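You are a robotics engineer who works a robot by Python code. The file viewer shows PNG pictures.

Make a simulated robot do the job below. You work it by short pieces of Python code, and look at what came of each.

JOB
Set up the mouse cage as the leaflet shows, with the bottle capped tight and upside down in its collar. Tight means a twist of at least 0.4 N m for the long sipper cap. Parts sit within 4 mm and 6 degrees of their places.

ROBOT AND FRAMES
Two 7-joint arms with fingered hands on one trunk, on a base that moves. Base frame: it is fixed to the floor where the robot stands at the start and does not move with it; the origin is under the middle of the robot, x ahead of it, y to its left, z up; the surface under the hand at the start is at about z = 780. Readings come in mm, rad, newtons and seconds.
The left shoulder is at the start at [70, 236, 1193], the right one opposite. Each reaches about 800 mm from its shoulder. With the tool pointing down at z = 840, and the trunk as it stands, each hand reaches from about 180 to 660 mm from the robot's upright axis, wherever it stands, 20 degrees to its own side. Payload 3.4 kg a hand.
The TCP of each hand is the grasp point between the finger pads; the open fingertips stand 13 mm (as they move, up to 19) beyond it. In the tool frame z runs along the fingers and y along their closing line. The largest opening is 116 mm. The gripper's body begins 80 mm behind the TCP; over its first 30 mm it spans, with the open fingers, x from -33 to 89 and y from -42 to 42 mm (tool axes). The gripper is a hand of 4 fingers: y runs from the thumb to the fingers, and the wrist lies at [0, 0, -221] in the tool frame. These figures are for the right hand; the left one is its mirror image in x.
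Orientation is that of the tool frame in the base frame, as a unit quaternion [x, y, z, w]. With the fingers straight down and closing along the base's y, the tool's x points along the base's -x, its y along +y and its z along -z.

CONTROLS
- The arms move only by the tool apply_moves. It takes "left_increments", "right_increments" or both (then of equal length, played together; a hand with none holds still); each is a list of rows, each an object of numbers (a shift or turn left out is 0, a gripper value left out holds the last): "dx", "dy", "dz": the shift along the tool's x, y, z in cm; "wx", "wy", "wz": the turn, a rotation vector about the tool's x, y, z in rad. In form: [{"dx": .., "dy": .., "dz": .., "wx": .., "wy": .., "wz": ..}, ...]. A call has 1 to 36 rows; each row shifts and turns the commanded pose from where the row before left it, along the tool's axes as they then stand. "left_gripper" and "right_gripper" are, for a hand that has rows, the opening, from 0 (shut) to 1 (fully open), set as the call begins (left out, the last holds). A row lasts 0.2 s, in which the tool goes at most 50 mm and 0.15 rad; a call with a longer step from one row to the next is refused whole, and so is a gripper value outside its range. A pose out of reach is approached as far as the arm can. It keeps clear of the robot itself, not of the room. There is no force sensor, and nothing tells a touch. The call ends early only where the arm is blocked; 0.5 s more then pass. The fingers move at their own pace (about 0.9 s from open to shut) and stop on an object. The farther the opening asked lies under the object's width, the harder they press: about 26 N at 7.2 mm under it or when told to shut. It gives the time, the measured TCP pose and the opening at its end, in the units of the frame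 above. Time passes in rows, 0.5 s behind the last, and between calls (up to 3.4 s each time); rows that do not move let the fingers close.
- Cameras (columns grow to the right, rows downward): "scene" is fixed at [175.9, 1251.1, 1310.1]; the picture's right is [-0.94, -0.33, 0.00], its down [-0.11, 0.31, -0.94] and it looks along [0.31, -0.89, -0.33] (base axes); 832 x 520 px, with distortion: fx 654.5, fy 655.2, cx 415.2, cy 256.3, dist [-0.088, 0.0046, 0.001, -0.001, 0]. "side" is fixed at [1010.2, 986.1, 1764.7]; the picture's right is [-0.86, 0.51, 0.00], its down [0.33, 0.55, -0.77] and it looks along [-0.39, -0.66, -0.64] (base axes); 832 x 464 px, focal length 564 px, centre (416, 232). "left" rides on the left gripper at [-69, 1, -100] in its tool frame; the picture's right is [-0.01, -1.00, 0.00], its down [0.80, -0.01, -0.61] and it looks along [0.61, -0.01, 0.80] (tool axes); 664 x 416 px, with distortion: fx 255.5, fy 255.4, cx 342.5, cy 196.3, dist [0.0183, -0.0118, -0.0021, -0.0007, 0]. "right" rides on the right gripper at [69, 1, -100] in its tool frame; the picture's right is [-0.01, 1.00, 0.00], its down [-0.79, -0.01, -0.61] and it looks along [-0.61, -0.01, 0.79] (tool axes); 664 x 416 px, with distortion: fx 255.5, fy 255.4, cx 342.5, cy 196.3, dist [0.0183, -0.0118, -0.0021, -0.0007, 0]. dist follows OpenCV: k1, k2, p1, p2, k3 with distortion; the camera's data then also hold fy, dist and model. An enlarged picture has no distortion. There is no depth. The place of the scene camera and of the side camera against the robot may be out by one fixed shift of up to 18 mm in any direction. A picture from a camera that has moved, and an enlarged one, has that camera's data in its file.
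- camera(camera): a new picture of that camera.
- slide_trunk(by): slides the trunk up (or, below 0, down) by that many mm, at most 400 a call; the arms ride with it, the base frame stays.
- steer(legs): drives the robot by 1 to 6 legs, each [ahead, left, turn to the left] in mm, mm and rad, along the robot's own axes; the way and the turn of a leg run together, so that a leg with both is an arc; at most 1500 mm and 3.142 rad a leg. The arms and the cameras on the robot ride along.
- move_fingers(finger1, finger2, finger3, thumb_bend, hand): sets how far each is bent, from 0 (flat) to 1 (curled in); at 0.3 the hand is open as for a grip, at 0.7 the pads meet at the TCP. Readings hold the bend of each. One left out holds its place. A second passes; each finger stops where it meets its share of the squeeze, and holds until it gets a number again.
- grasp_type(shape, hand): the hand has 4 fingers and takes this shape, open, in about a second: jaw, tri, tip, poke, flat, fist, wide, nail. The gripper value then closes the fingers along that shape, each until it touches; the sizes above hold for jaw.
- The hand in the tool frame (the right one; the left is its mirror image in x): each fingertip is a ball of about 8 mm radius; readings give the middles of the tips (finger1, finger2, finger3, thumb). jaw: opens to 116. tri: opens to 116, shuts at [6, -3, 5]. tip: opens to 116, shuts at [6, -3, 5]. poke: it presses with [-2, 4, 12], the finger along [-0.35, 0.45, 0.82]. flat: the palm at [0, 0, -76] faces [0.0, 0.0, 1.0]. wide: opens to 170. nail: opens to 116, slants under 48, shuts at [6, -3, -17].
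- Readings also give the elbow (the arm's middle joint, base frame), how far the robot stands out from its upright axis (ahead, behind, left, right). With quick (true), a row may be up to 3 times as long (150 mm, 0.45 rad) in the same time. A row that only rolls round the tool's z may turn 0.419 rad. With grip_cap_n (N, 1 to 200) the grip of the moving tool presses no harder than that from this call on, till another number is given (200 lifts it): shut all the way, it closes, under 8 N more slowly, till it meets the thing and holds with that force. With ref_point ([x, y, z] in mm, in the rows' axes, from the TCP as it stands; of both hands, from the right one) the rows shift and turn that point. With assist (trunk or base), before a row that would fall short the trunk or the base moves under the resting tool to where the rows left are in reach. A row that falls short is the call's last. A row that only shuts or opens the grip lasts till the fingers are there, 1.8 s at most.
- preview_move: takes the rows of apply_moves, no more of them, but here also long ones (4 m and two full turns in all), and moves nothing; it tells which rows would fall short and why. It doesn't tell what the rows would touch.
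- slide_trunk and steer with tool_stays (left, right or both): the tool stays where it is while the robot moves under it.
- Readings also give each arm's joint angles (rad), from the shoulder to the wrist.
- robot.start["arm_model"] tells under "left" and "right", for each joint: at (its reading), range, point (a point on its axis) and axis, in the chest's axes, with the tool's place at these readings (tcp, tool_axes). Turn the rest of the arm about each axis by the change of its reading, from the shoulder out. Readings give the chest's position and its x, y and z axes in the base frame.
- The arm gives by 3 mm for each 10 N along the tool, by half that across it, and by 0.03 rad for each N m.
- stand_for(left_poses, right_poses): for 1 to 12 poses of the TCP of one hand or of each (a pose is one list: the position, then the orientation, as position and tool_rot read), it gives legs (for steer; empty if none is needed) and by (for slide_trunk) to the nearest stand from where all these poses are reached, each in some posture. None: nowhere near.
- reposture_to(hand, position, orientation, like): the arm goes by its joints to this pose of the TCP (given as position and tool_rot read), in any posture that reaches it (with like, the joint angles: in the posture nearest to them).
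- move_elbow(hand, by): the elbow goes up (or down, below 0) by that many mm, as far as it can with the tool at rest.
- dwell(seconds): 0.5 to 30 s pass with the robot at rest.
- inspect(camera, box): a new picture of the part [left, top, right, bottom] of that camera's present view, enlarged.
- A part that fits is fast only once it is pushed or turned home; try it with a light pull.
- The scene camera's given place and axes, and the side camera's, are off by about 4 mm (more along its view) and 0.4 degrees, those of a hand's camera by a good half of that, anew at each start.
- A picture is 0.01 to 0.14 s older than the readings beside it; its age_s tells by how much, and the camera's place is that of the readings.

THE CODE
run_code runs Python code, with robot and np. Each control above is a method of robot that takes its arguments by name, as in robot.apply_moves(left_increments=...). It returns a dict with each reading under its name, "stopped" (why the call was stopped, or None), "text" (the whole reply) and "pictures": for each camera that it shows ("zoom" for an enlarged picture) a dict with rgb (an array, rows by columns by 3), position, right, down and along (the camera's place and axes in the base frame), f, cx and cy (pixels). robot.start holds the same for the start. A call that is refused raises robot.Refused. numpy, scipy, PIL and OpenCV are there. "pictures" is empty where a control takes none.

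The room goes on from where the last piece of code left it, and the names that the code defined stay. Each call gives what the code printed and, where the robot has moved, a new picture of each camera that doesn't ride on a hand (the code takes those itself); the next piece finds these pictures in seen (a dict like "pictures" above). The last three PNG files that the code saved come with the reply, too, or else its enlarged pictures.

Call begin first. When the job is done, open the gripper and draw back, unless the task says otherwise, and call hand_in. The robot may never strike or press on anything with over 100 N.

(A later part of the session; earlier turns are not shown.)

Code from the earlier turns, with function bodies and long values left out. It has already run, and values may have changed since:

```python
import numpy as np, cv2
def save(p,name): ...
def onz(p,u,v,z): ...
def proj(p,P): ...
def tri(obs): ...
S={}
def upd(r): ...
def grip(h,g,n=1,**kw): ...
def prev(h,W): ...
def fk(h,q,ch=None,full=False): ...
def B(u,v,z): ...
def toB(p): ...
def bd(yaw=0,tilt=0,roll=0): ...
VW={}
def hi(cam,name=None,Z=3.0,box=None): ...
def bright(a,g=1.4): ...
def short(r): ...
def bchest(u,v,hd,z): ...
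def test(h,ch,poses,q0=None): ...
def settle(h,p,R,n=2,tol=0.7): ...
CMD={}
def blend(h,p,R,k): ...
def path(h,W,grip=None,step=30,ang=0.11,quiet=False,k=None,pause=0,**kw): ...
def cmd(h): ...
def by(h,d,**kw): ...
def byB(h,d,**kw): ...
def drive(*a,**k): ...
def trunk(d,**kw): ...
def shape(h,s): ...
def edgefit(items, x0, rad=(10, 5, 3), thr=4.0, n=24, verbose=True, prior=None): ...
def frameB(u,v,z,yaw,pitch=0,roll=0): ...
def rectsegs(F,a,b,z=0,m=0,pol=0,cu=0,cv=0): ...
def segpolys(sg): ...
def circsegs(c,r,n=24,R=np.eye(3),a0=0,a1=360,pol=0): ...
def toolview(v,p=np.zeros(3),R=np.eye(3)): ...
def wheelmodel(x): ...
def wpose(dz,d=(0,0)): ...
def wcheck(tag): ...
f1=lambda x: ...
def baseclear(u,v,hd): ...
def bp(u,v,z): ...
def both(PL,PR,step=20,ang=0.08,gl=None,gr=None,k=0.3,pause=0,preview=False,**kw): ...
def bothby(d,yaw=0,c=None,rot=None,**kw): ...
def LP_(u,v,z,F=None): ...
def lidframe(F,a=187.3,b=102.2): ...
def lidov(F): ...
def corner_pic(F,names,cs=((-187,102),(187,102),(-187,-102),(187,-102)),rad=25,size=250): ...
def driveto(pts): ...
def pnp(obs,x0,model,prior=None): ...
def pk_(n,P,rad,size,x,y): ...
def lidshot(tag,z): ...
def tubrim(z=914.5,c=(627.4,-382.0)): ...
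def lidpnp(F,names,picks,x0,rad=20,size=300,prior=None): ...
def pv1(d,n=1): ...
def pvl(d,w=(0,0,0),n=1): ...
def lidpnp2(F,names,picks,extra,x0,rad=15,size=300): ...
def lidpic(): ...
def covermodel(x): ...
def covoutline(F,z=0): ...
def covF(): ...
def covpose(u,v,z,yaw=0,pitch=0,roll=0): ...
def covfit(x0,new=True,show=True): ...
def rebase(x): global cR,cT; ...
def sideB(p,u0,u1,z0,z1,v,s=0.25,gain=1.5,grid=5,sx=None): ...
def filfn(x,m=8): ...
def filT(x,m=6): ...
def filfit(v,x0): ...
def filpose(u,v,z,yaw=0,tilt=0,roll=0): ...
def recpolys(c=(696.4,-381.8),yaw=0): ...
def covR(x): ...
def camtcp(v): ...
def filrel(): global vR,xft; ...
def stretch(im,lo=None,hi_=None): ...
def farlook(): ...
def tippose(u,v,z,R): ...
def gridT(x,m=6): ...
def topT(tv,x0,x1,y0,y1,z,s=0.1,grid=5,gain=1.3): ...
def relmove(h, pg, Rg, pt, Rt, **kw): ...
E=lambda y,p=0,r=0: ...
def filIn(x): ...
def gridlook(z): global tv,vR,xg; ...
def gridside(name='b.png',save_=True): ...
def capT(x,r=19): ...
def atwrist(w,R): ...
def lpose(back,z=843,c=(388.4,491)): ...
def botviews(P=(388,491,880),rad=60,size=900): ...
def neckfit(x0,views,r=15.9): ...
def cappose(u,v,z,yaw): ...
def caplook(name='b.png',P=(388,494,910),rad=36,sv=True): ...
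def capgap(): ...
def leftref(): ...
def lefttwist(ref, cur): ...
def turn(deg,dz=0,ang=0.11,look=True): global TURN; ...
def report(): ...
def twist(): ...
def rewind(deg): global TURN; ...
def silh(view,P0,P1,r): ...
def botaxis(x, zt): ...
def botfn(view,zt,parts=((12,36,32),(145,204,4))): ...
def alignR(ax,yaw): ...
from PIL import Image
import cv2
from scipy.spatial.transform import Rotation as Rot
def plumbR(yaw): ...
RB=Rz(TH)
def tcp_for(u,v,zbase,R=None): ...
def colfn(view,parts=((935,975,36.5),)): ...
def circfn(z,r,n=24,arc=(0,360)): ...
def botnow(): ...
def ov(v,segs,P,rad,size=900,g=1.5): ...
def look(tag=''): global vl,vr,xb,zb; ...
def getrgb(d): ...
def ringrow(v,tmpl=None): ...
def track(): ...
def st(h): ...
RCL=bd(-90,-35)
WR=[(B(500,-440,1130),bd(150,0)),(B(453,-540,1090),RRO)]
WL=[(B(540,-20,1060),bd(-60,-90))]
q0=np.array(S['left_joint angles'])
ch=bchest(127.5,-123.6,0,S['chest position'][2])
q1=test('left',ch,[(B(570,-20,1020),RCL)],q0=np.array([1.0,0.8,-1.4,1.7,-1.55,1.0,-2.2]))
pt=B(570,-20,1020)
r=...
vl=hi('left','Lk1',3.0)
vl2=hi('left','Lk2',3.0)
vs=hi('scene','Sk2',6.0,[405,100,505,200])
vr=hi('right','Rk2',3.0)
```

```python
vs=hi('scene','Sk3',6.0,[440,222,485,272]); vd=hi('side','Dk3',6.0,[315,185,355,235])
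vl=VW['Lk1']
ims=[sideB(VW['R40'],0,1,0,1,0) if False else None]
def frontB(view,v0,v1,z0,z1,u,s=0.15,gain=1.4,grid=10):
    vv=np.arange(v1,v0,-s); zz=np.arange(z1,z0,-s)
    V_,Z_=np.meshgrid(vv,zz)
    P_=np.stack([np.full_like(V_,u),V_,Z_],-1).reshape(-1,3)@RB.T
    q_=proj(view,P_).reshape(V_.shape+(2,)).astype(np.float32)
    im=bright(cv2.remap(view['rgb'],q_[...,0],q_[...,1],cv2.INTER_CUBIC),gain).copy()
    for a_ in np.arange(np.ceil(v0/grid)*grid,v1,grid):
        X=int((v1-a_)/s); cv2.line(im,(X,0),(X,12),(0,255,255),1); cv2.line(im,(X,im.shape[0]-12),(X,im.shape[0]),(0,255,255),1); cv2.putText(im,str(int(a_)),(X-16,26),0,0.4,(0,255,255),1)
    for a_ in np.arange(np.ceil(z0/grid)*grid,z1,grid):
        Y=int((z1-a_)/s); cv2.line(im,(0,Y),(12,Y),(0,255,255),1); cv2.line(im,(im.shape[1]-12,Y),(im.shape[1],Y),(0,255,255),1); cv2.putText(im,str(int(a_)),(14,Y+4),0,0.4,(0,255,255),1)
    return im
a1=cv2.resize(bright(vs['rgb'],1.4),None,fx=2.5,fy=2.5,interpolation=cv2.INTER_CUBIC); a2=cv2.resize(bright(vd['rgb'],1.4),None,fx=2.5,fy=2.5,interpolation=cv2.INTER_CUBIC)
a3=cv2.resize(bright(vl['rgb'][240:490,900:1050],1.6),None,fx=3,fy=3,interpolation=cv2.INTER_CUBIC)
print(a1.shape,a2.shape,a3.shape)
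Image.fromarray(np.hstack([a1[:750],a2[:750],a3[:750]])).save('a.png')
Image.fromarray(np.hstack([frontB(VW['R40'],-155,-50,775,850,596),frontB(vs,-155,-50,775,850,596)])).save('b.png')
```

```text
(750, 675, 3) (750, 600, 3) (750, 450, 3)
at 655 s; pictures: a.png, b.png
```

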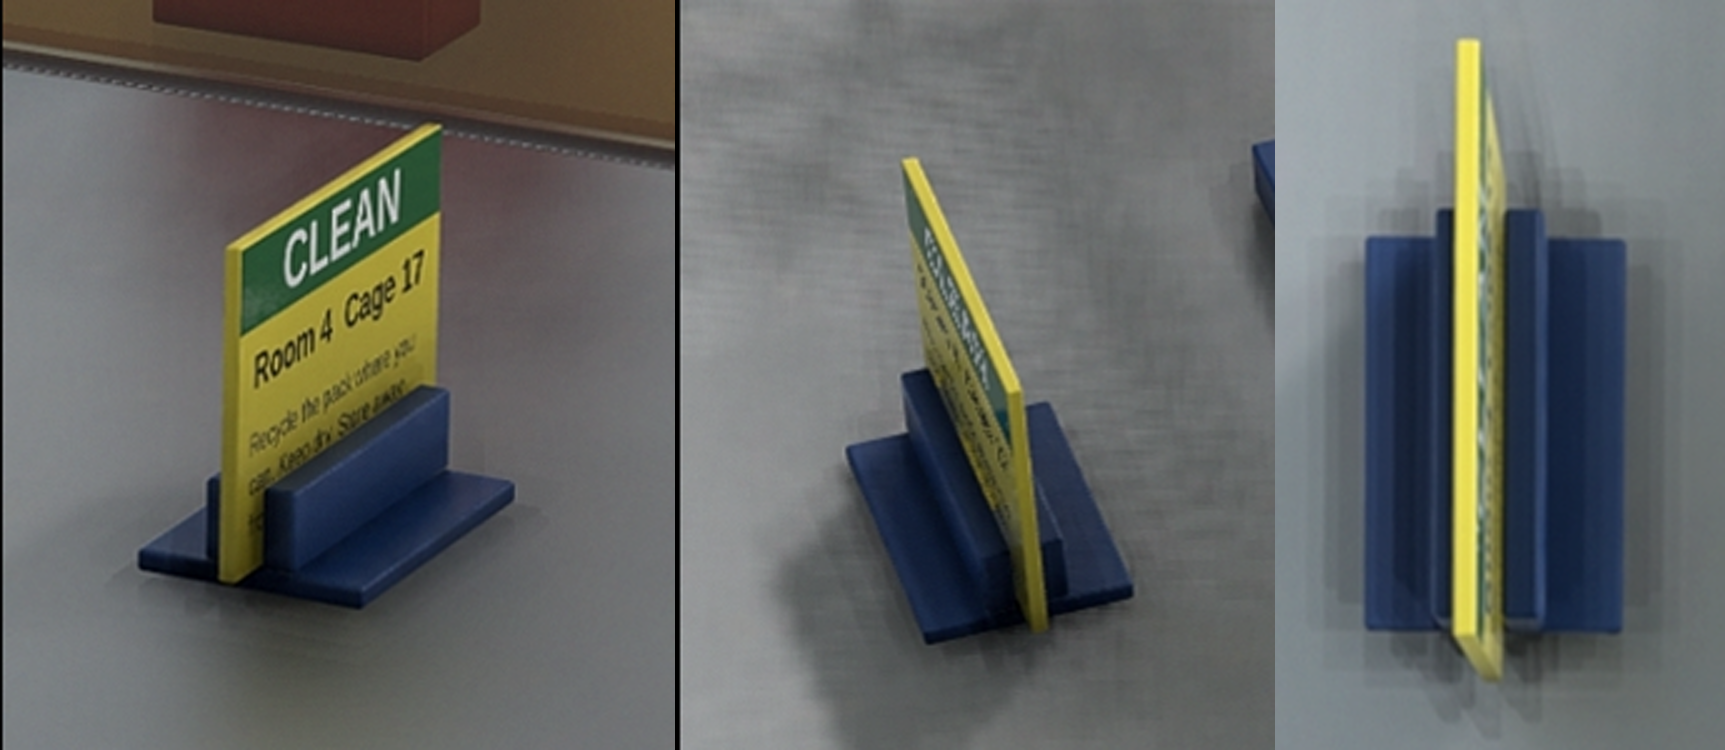

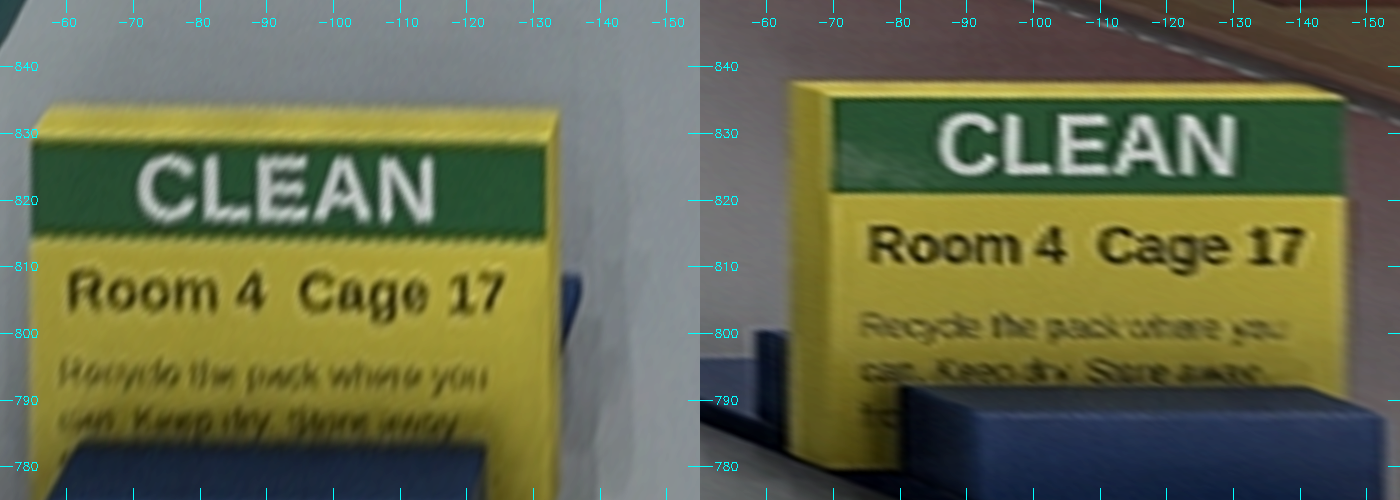

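```python
def c3(s_,d_,l_):
    obs=[(vs,s_[0]/2.5,s_[1]/2.5),(vd,(d_[0]-675)/2.5,d_[1]/2.5),(vl,900+(l_[0]-1275)/3,240+l_[1]/3)]
    o_=tri(obs); P_=o_[0] if isinstance(o_,tuple) else o_
    return toB(P_), o_
for nm,a_ in (('top+v',((233,246),(1014,391),(1466,635))),('top-v',((431,125),(910,160),(1468,40))),('bot+v',((228,580),(1039,630),(1490,678)))):
    print(nm,c3(*a_))
v40=VW['R40']; print(toB(v40['position']), toB(VW['Lc3']['position']))
c_=cv2.resize(stretch(v40['rgb'][10:215,100:660]),None,fx=3.5,fy=3.5,interpolation=cv2.INTER_CUBIC)
Image.fromarray(c_).save('a.png')
c2=cv2.resize(stretch(VW['Lc3']['rgb'][700:1050,490:650]),None,fx=3,fy=3,interpolation=cv2.INTER_CUBIC)
Image.fromarray(c2).save('b.png')
```

```text
top+v (array([593.59, -60.89, 838.83]), (array([ 576.62, -153.5 ,  838.83]), array([0.3 , 0.34, 0.49])))
top-v (array([ 593.27, -136.83,  838.34]), (array([ 564.36, -228.45,  838.34]), array([0.12, 0.76, 0.67])))
bot+v (array([593.81, -61.56, 782.78]), (array([ 576.74, -154.2 ,  782.78]), array([0.39, 0.49, 0.77])))
[ 410.95 -251.62 1131.42] [ 479.18  -55.86 1089.63]
at 655 s; pictures: a.png, b.png
```

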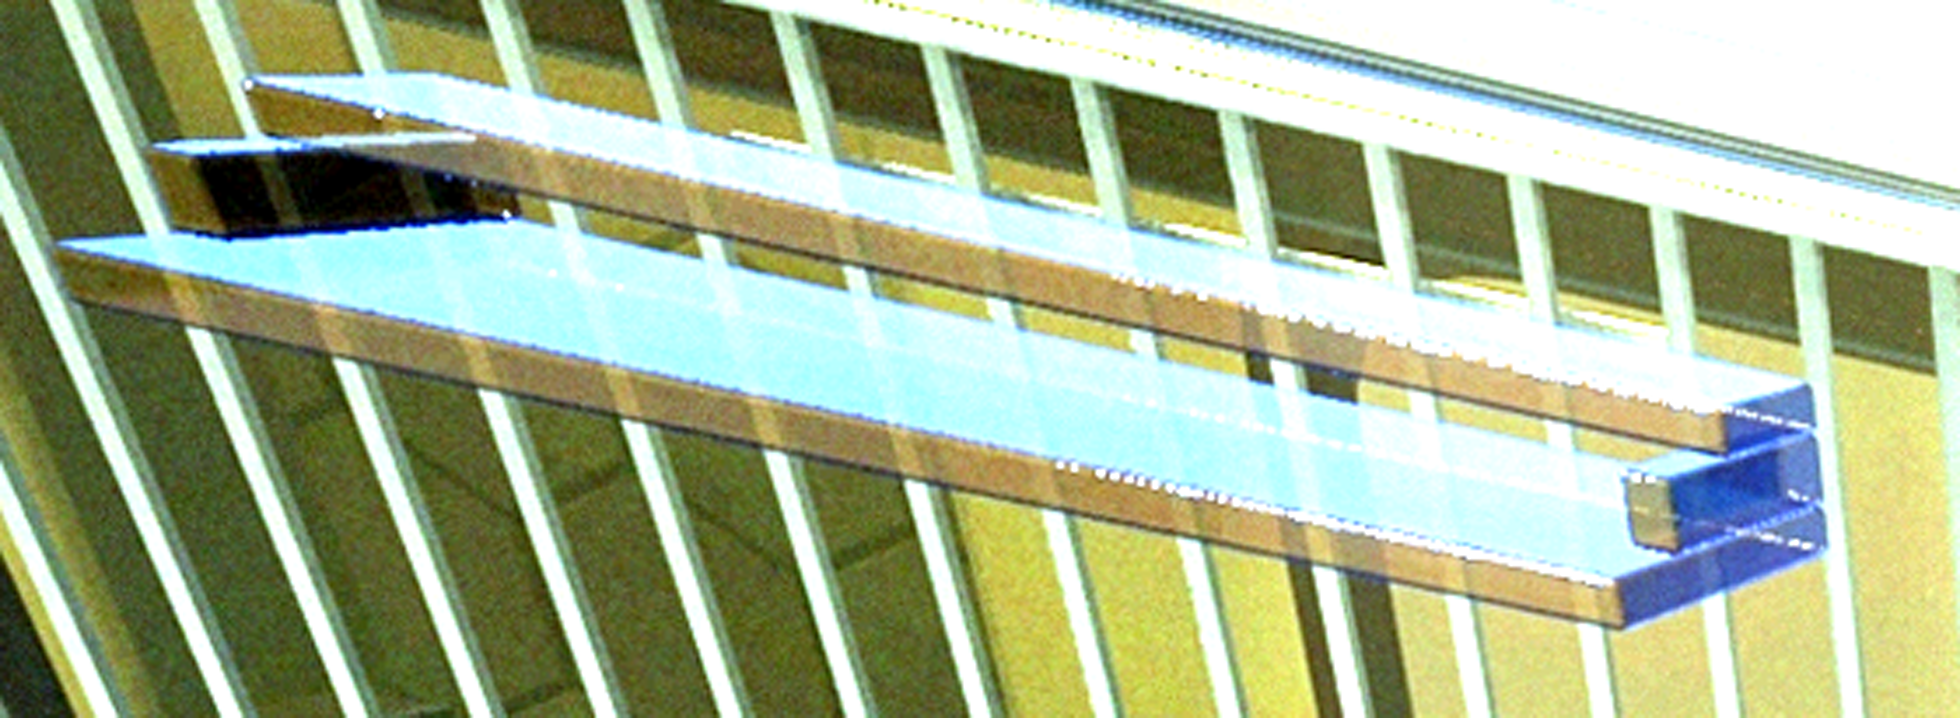

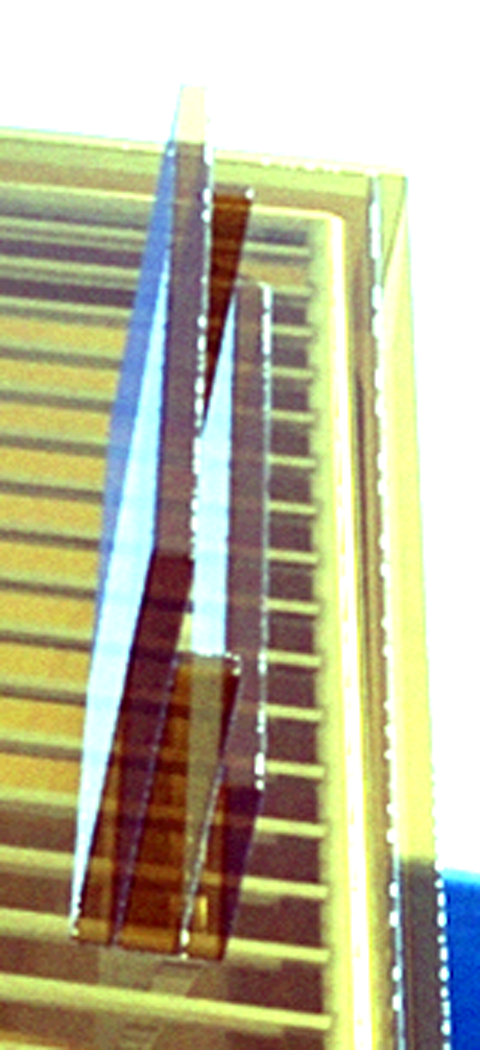

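```python
def px(p_): return (100+p_[0]/3.5,10+p_[1]/3.5)
def oz(p_,z): return toB(onz(v40,*px(p_),z))
for nm,p_ in (('front outer bottom',(1810,384)),('front inner bottom',(1815,428)),('back front bottom',(1822,505)),('back back bottom',(1828,548)),('-v end inner bottom front',(478,138)),('-v front outer bottom',(435,74))):
    print(nm,oz(p_,921.5).round(1))
def hgt(ptop,pbot):
    b_=oz(pbot,921.5); zs=np.arange(921.5,970,0.25); e=[np.linalg.norm(oz(ptop,z)[:2]-b_[:2]) for z in zs]; i=np.argmin(e); return zs[i]-921.5,e[i]
print('front h',hgt((1722,412),(1810,384)),hgt((246,80),(435,74)))
print('back h',hgt((1625,628),(1828,548)),hgt((1617,580),(1822,505)))
print('end h',hgt((1672,480),(1815,430)),hgt((188,155),(478,138)))
for z in (941.5,943.5): print(oz((1627,470),z),oz((188,155),z),oz((1672,480),z),oz((150,148),z))
```

```text
front outer bottom [ 449.4 -341.6  921.5]
front inner bottom [ 452.  -341.5  921.5]
back front bottom [ 456.7 -341.6  921.5]
back back bottom [ 459.3 -341.4  921.5]
-v end inner bottom front [ 452.6 -423.4  921.5]
-v front outer bottom [ 449.5 -424.7  921.5]
front h (np.float64(13.25), np.float64(0.28001699736213587)) (np.float64(13.5), np.float64(0.1224345352252595))
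back h (np.float64(29.25), np.float64(0.1992632421818884)) (np.float64(29.25), np.float64(0.22799486071852634))
end h (np.float64(21.25), np.float64(0.4280876538699377)) (np.float64(20.5), np.float64(0.21325771898536777))
[ 452.79 -344.54  941.5 ] [ 452.88 -423.82  941.5 ] [ 452.79 -341.9   941.5 ] [ 452.95 -425.82  941.5 ]
[ 452.35 -343.56  943.5 ] [ 452.44 -422.01  943.5 ] [ 452.35 -340.95  943.5 ] [ 452.51 -423.98  943.5 ]
at 655 s; pictures: none, as the robot has not moved
```

```python
shape('left','jaw')
grip('left',0.25,4,grip_cap_n=10)
PK=B(593.5,-53.7,822)
WL=[(PK+[0,0,90],RCL),(PK+[0,0,35],RCL)]
t_=prev('left',WL+[(PK,RCL)])['text']
if t_.startswith('every'): path('left',WL,step=20)
vl=hi('left','Lk4',4.0,[220,10,460,260]); vs=hi('scene','Sk4',6.0,[425,185,505,272])
print(camtcp(vl))
Image.fromarray(np.hstack([bright(vl['rgb'],1.4)[:1000],cv2.resize(bright(vs['rgb'],1.4),None,fx=1.92,fy=1.92,interpolation=cv2.INTER_CUBIC)[:1000]])).save('a.png')
```

```text
left B [ 570.7  -21.1 1019.9] gap 27.8 q [ 1.05  0.98 -1.25  1.92 -1.46  1.1  -2.35] bend [0.6, 0.6, 0.6, 0.6] chestz 1292.5
every row is in reach
left fingertips at the last pose, as now bent (base frame): [[597.0, -167.0, 829.0], [602.0, -136.0, 807.0], [558.0, -129.0, 807.0], [553.0, -159.0, 828.0]]
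left B [594.36 -53.78 856.9 ] errB [ 0.86 -0.08 -0.1 ] rot [-0.01  0.17 -0.1 ] gap 27.8 q [ 0.84  0.68 -1.35  1.46 -1.56  0.88 -2.61] cz 1292.5
(array([ 577.4 , -145.58,  856.17]), array([[ 0.13,  0.99, -0.09],
       [ 0.81, -0.16, -0.57],
       [-0.57, -0.  , -0.82]]))
at 661 s; pictures: scene, side, a.png
```

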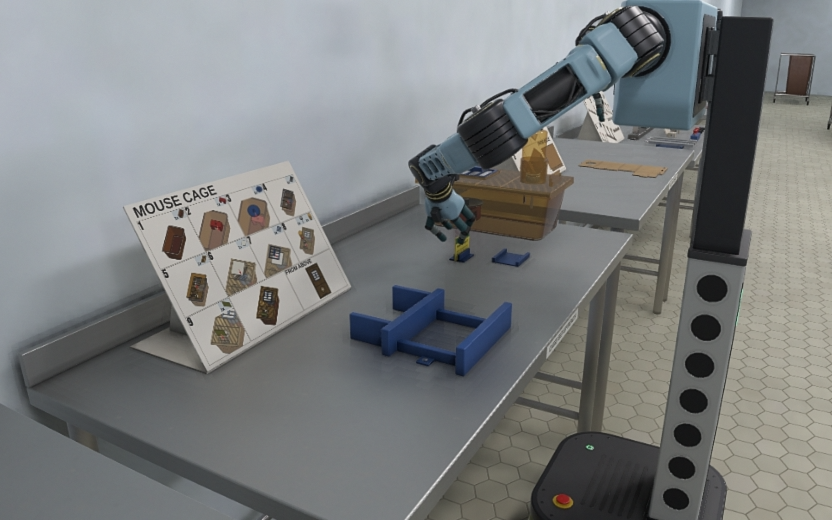

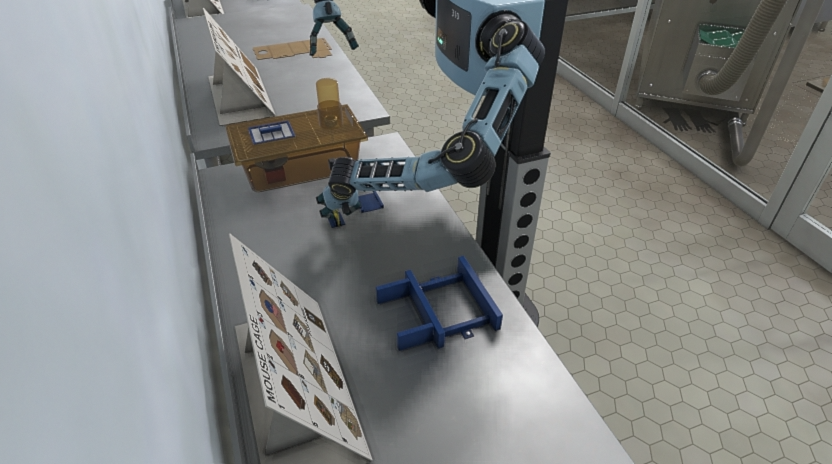

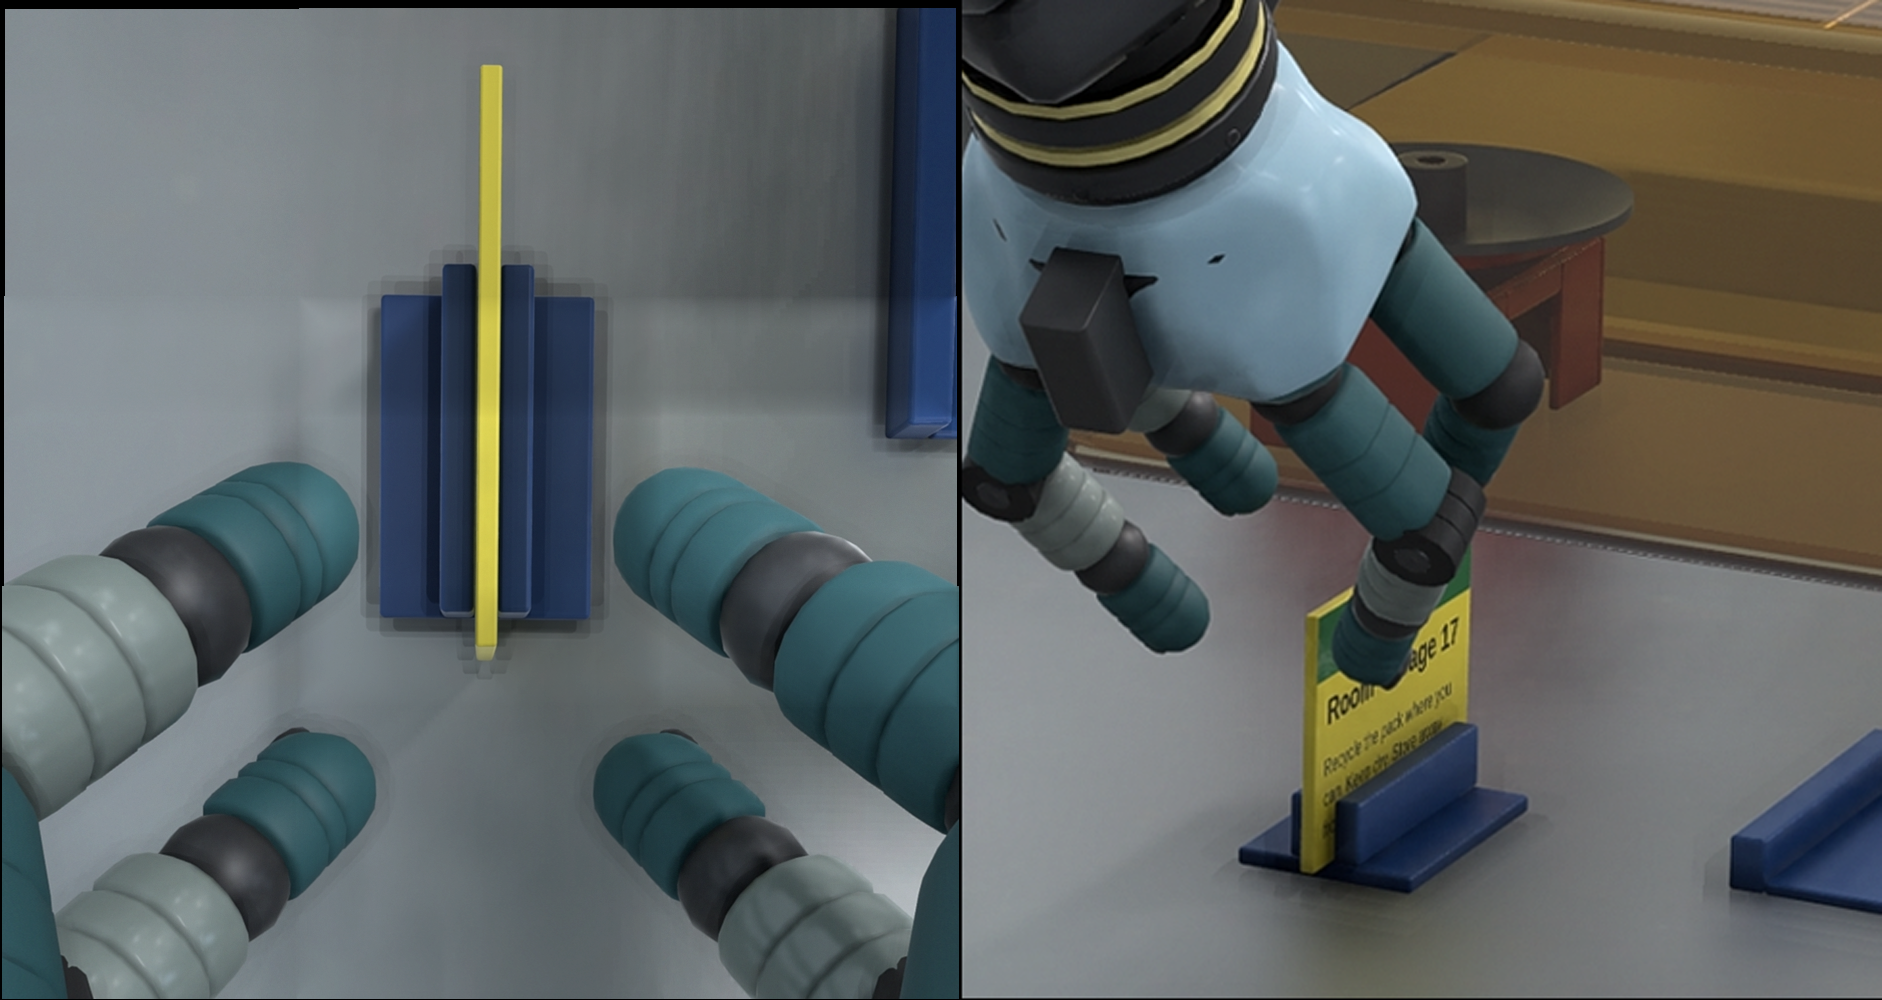

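```python
byB('left',(0,0,-35),step=8,k=0)
def lookcard(tag):
    global vl,vs
    vl=hi('left','Lk'+tag,4.0,[220,0,460,250]); vs=hi('scene','Sk'+tag,6.0,[425,185,505,272])
    Image.fromarray(np.hstack([bright(vl['rgb'],1.4)[:1000],cv2.resize(bright(vs['rgb'],1.4),None,fx=1.92,fy=1.92,interpolation=cv2.INTER_CUBIC)[:1000]])).save('a.png')
grip('left',0.1,4)
lookcard('5')
```

```text
left B [594.38 -53.27 822.9 ] errB [0.45 0.47 0.95] rot [-0.    0.09 -0.05] gap 27.8 q [ 0.8   0.62 -1.36  1.34 -1.54  0.84 -2.7 ] cz 1292.5
left B [594.3 -53.1 822.7] gap 12.6 q [ 0.8   0.62 -1.36  1.34 -1.54  0.84 -2.7 ] bend [0.66, 0.66, 0.66, 0.65] chestz 1292.5
at 664 s; pictures: scene, side, a.png
```

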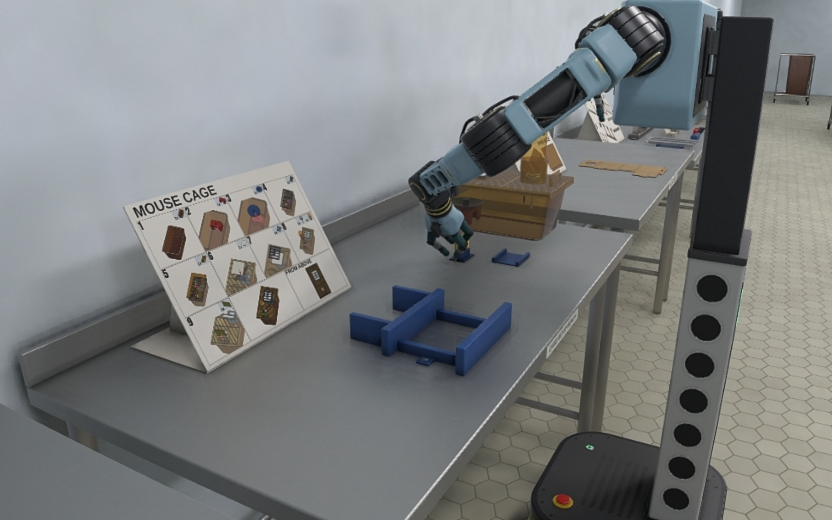

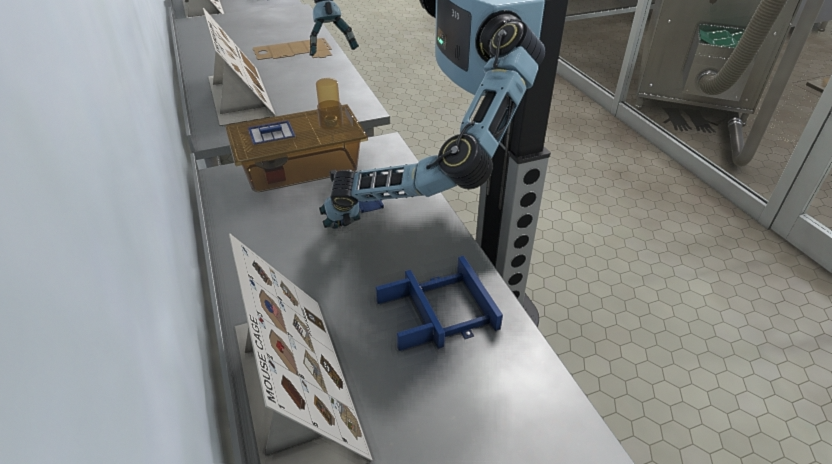

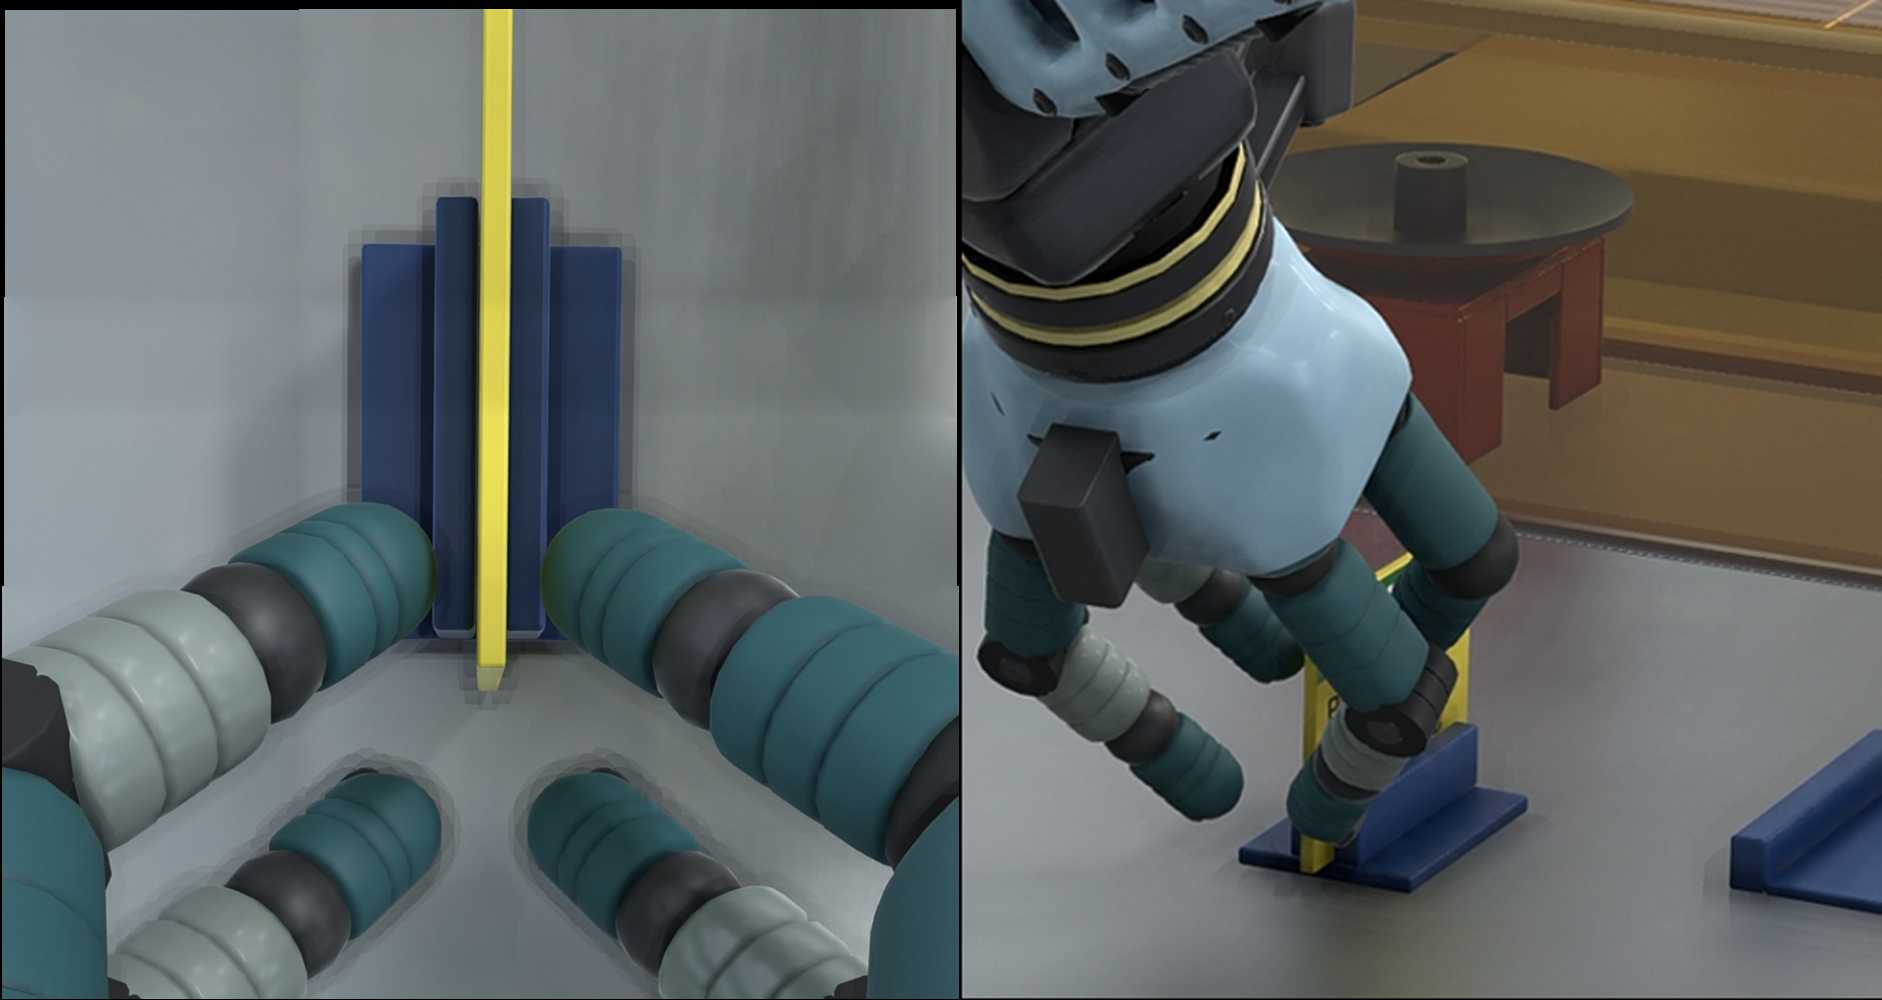

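```python
grip('left',0.0,4,grip_cap_n=7); print(S['left_fingertips'])
grip('left',0.0,3,grip_cap_n=14); print(S['left_fingertips'])
lookcard('6'); im0=np.array(Image.open('a.png')); Image.fromarray(im0).save('b.png')
byB('left',(0,0,6),step=2,k=0)
robot.dwell(seconds=1.0)
lookcard('7')
```

```text
left B [594.  -53.3 822.4] gap 0.0 q [ 0.8   0.62 -1.36  1.34 -1.55  0.84 -2.7 ] bend [0.71, 0.71, 0.71, 0.69] chestz 1292.5
[[-19.0, 5.2, 3.5], [18.7, 5.5, 4.3], [18.4, -4.8, 4.1], [-18.0, -8.2, 3.9]]
left B [593.6 -53.1 821.7] gap 0.0 q [ 0.8   0.62 -1.36  1.34 -1.55  0.84 -2.7 ] bend [0.71, 0.71, 0.72, 0.72] chestz 1292.5
[[-19.0, 5.2, 3.5], [18.7, 5.5, 4.3], [18.4, -4.8, 4.1], [-18.1, -6.6, 4.1]]
left B [592.51 -52.35 828.  ] errB [-1.42  1.39  0.05] rot [0.08 0.07 0.13] gap 0.0 q [ 0.8   0.63 -1.36  1.36 -1.55  0.84 -2.68] cz 1292.5
at 668 s; pictures: scene, side, b.png, a.png
```

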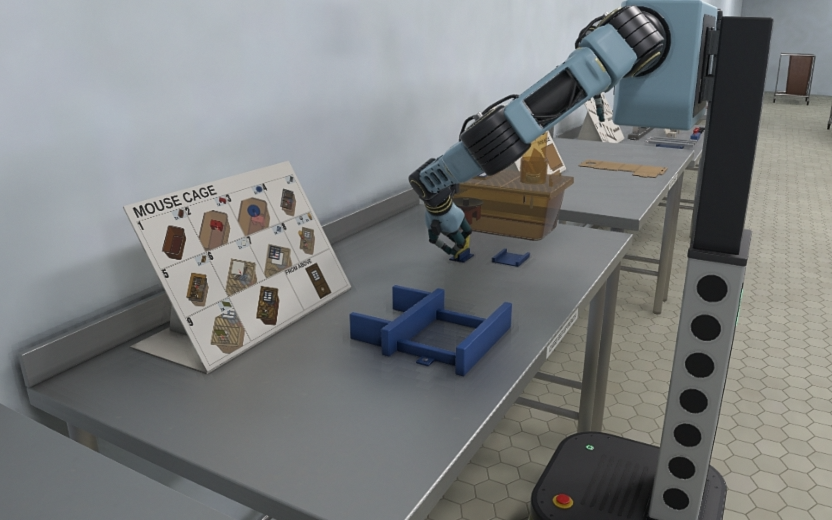

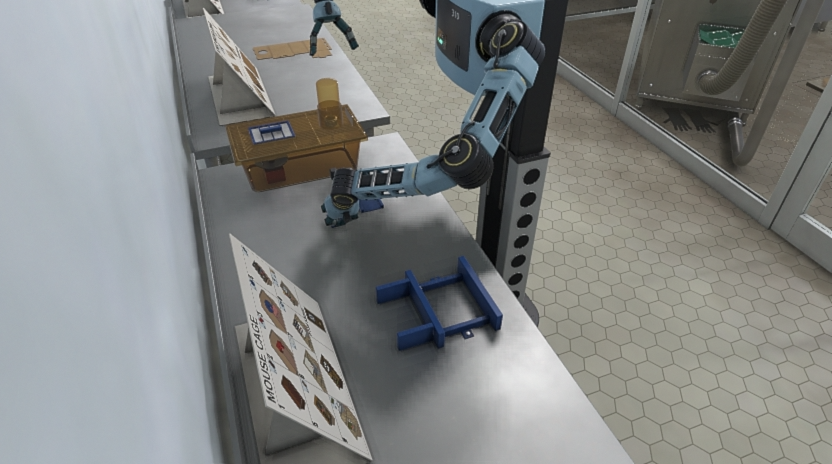

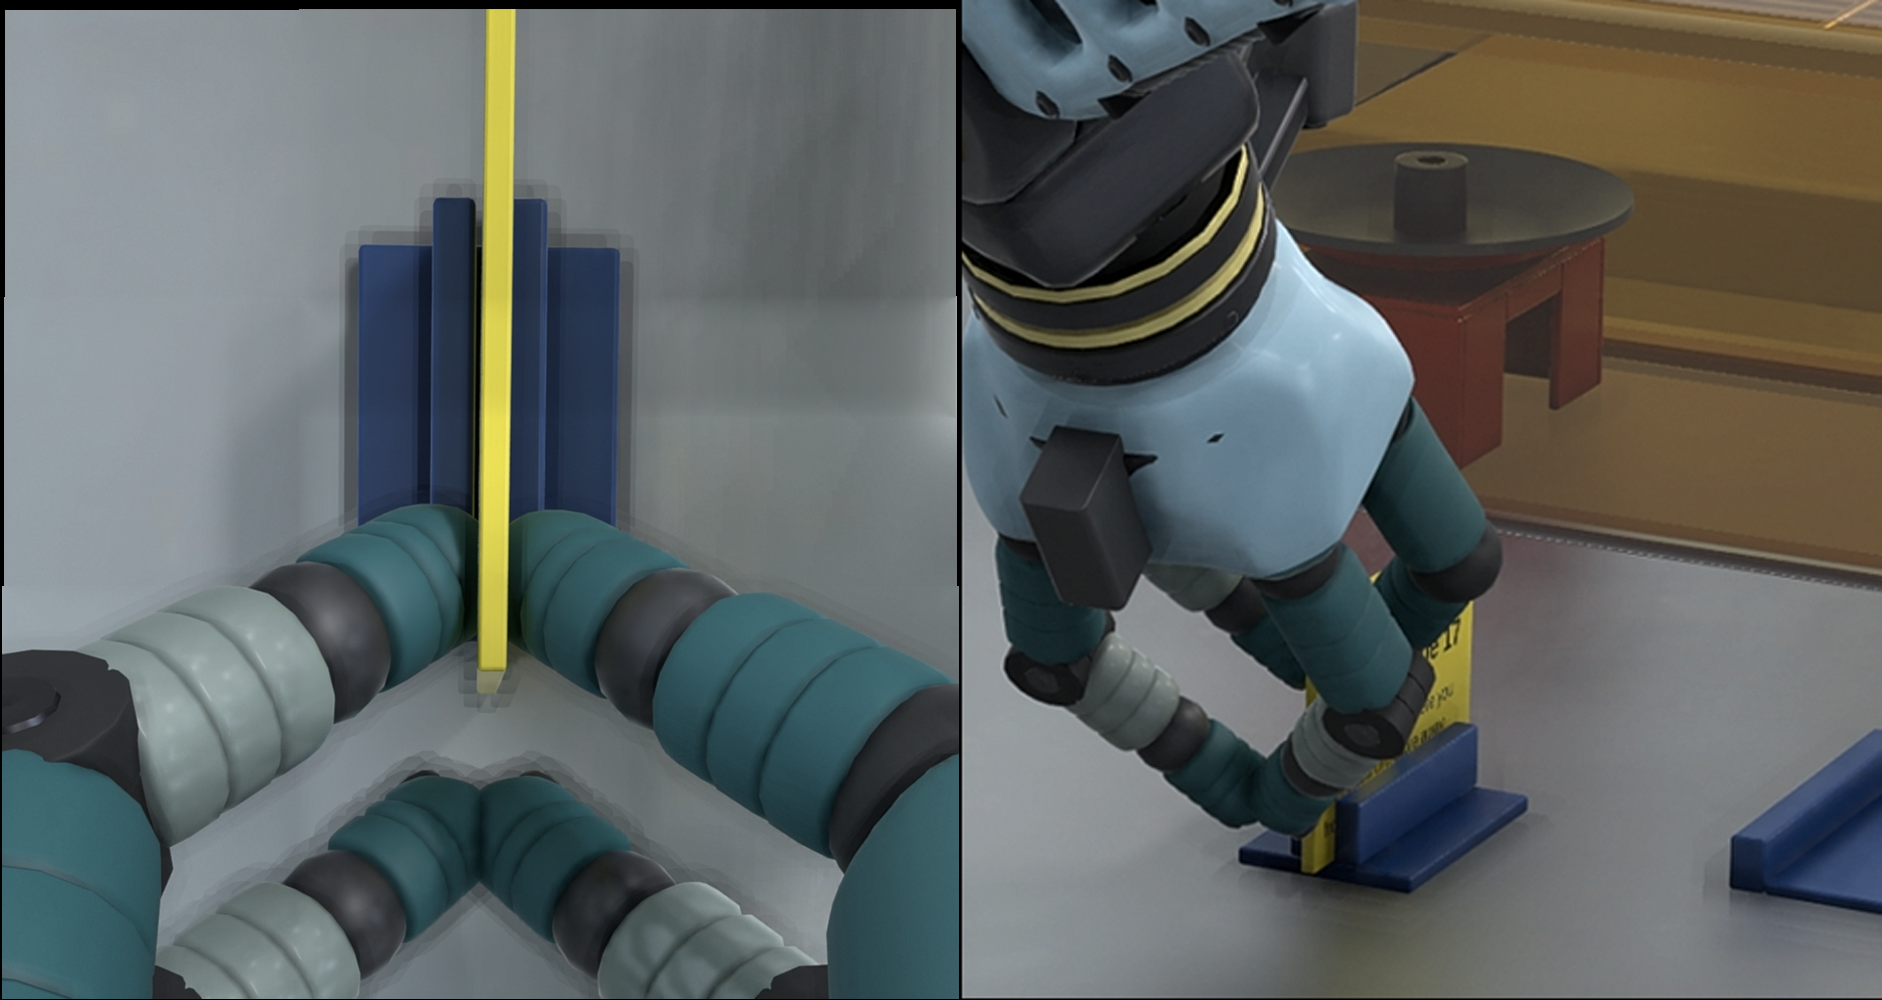

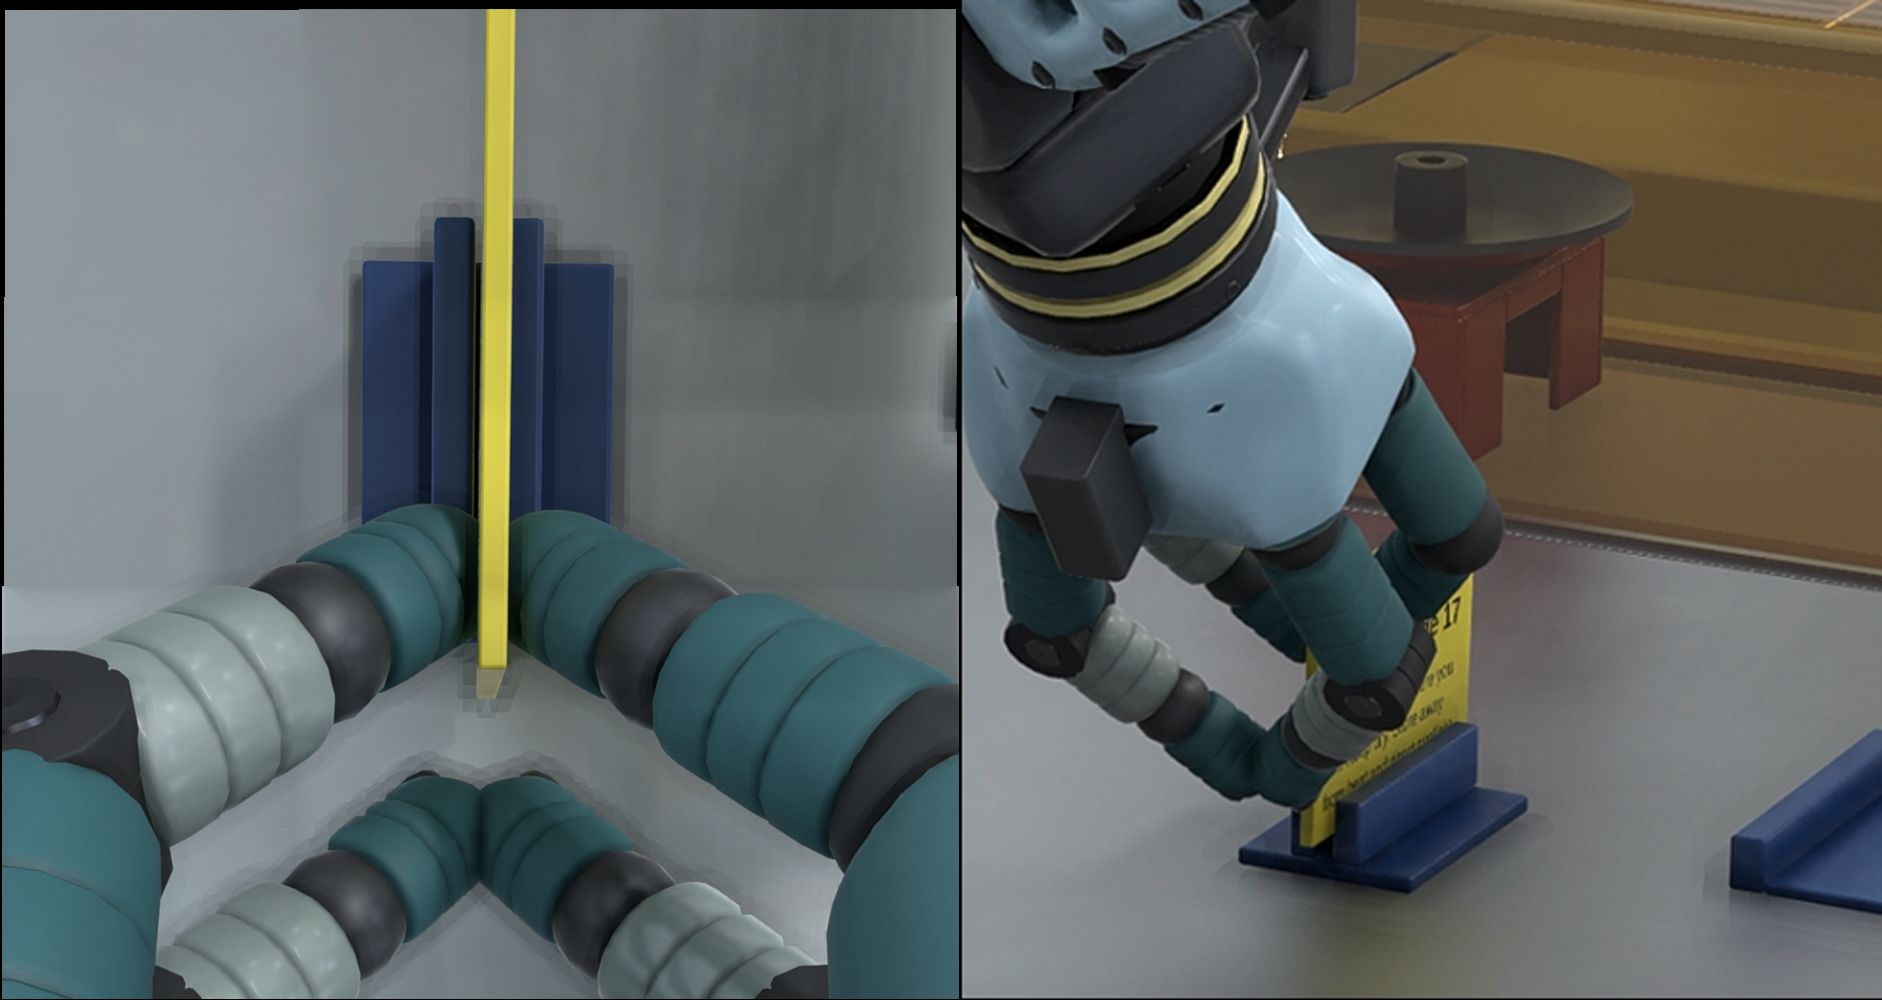

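```python
def cardend(v):
    im=v['rgb'].astype(float); y=(im[...,0]+im[...,1])/2-im[...,2]
    col=y[640:760,484:496].mean(1); br=im[640:760,484:496,0].mean(1)
    d1=np.diff(br); d2=np.diff(col)
    return [(int(i)+640,round(float(d1[i]),1),round(float(d2[i]),1)) for i in np.where((np.abs(d1)>5)|(np.abs(d2)>5))[0]]
print(cardend(VW['Lk6'])); print(cardend(VW['Lk7']))
robot.dwell(seconds=4.0)
lookcard('8'); print(cardend(vl))
```

```text
[(665, -5.1, -2.8), (666, -10.7, -3.9), (667, -7.9, -6.2), (668, -13.4, -10.2), (669, -17.2, -13.7), (670, 3.8, -13.0), (671, 9.6, -7.6), (692, -4.8, -6.4), (693, -4.7, -6.6), (712, 6.0, -0.7)]
[(663, -5.4, -3.4), (664, -11.7, -4.7), (665, -11.1, -6.3), (666, -10.8, -9.4), (667, -12.9, -12.9), (668, 4.0, -14.0), (669, 4.2, -8.1), (697, -3.2, -7.1), (698, -6.2, -8.6), (699, -3.3, -6.0), (717, 6.4, 0.0)]
[(663, -5.2, -3.2), (664, -11.3, -4.4), (665, -10.8, -6.0), (666, -9.9, -8.7), (667, -13.6, -13.2), (668, 1.5, -14.2), (669, 4.9, -8.7), (697, -3.6, -7.5), (698, -6.3, -8.7), (699, -2.7, -5.6), (717, 6.2, -0.0)]
at 672 s; pictures: scene, side, a.png
```

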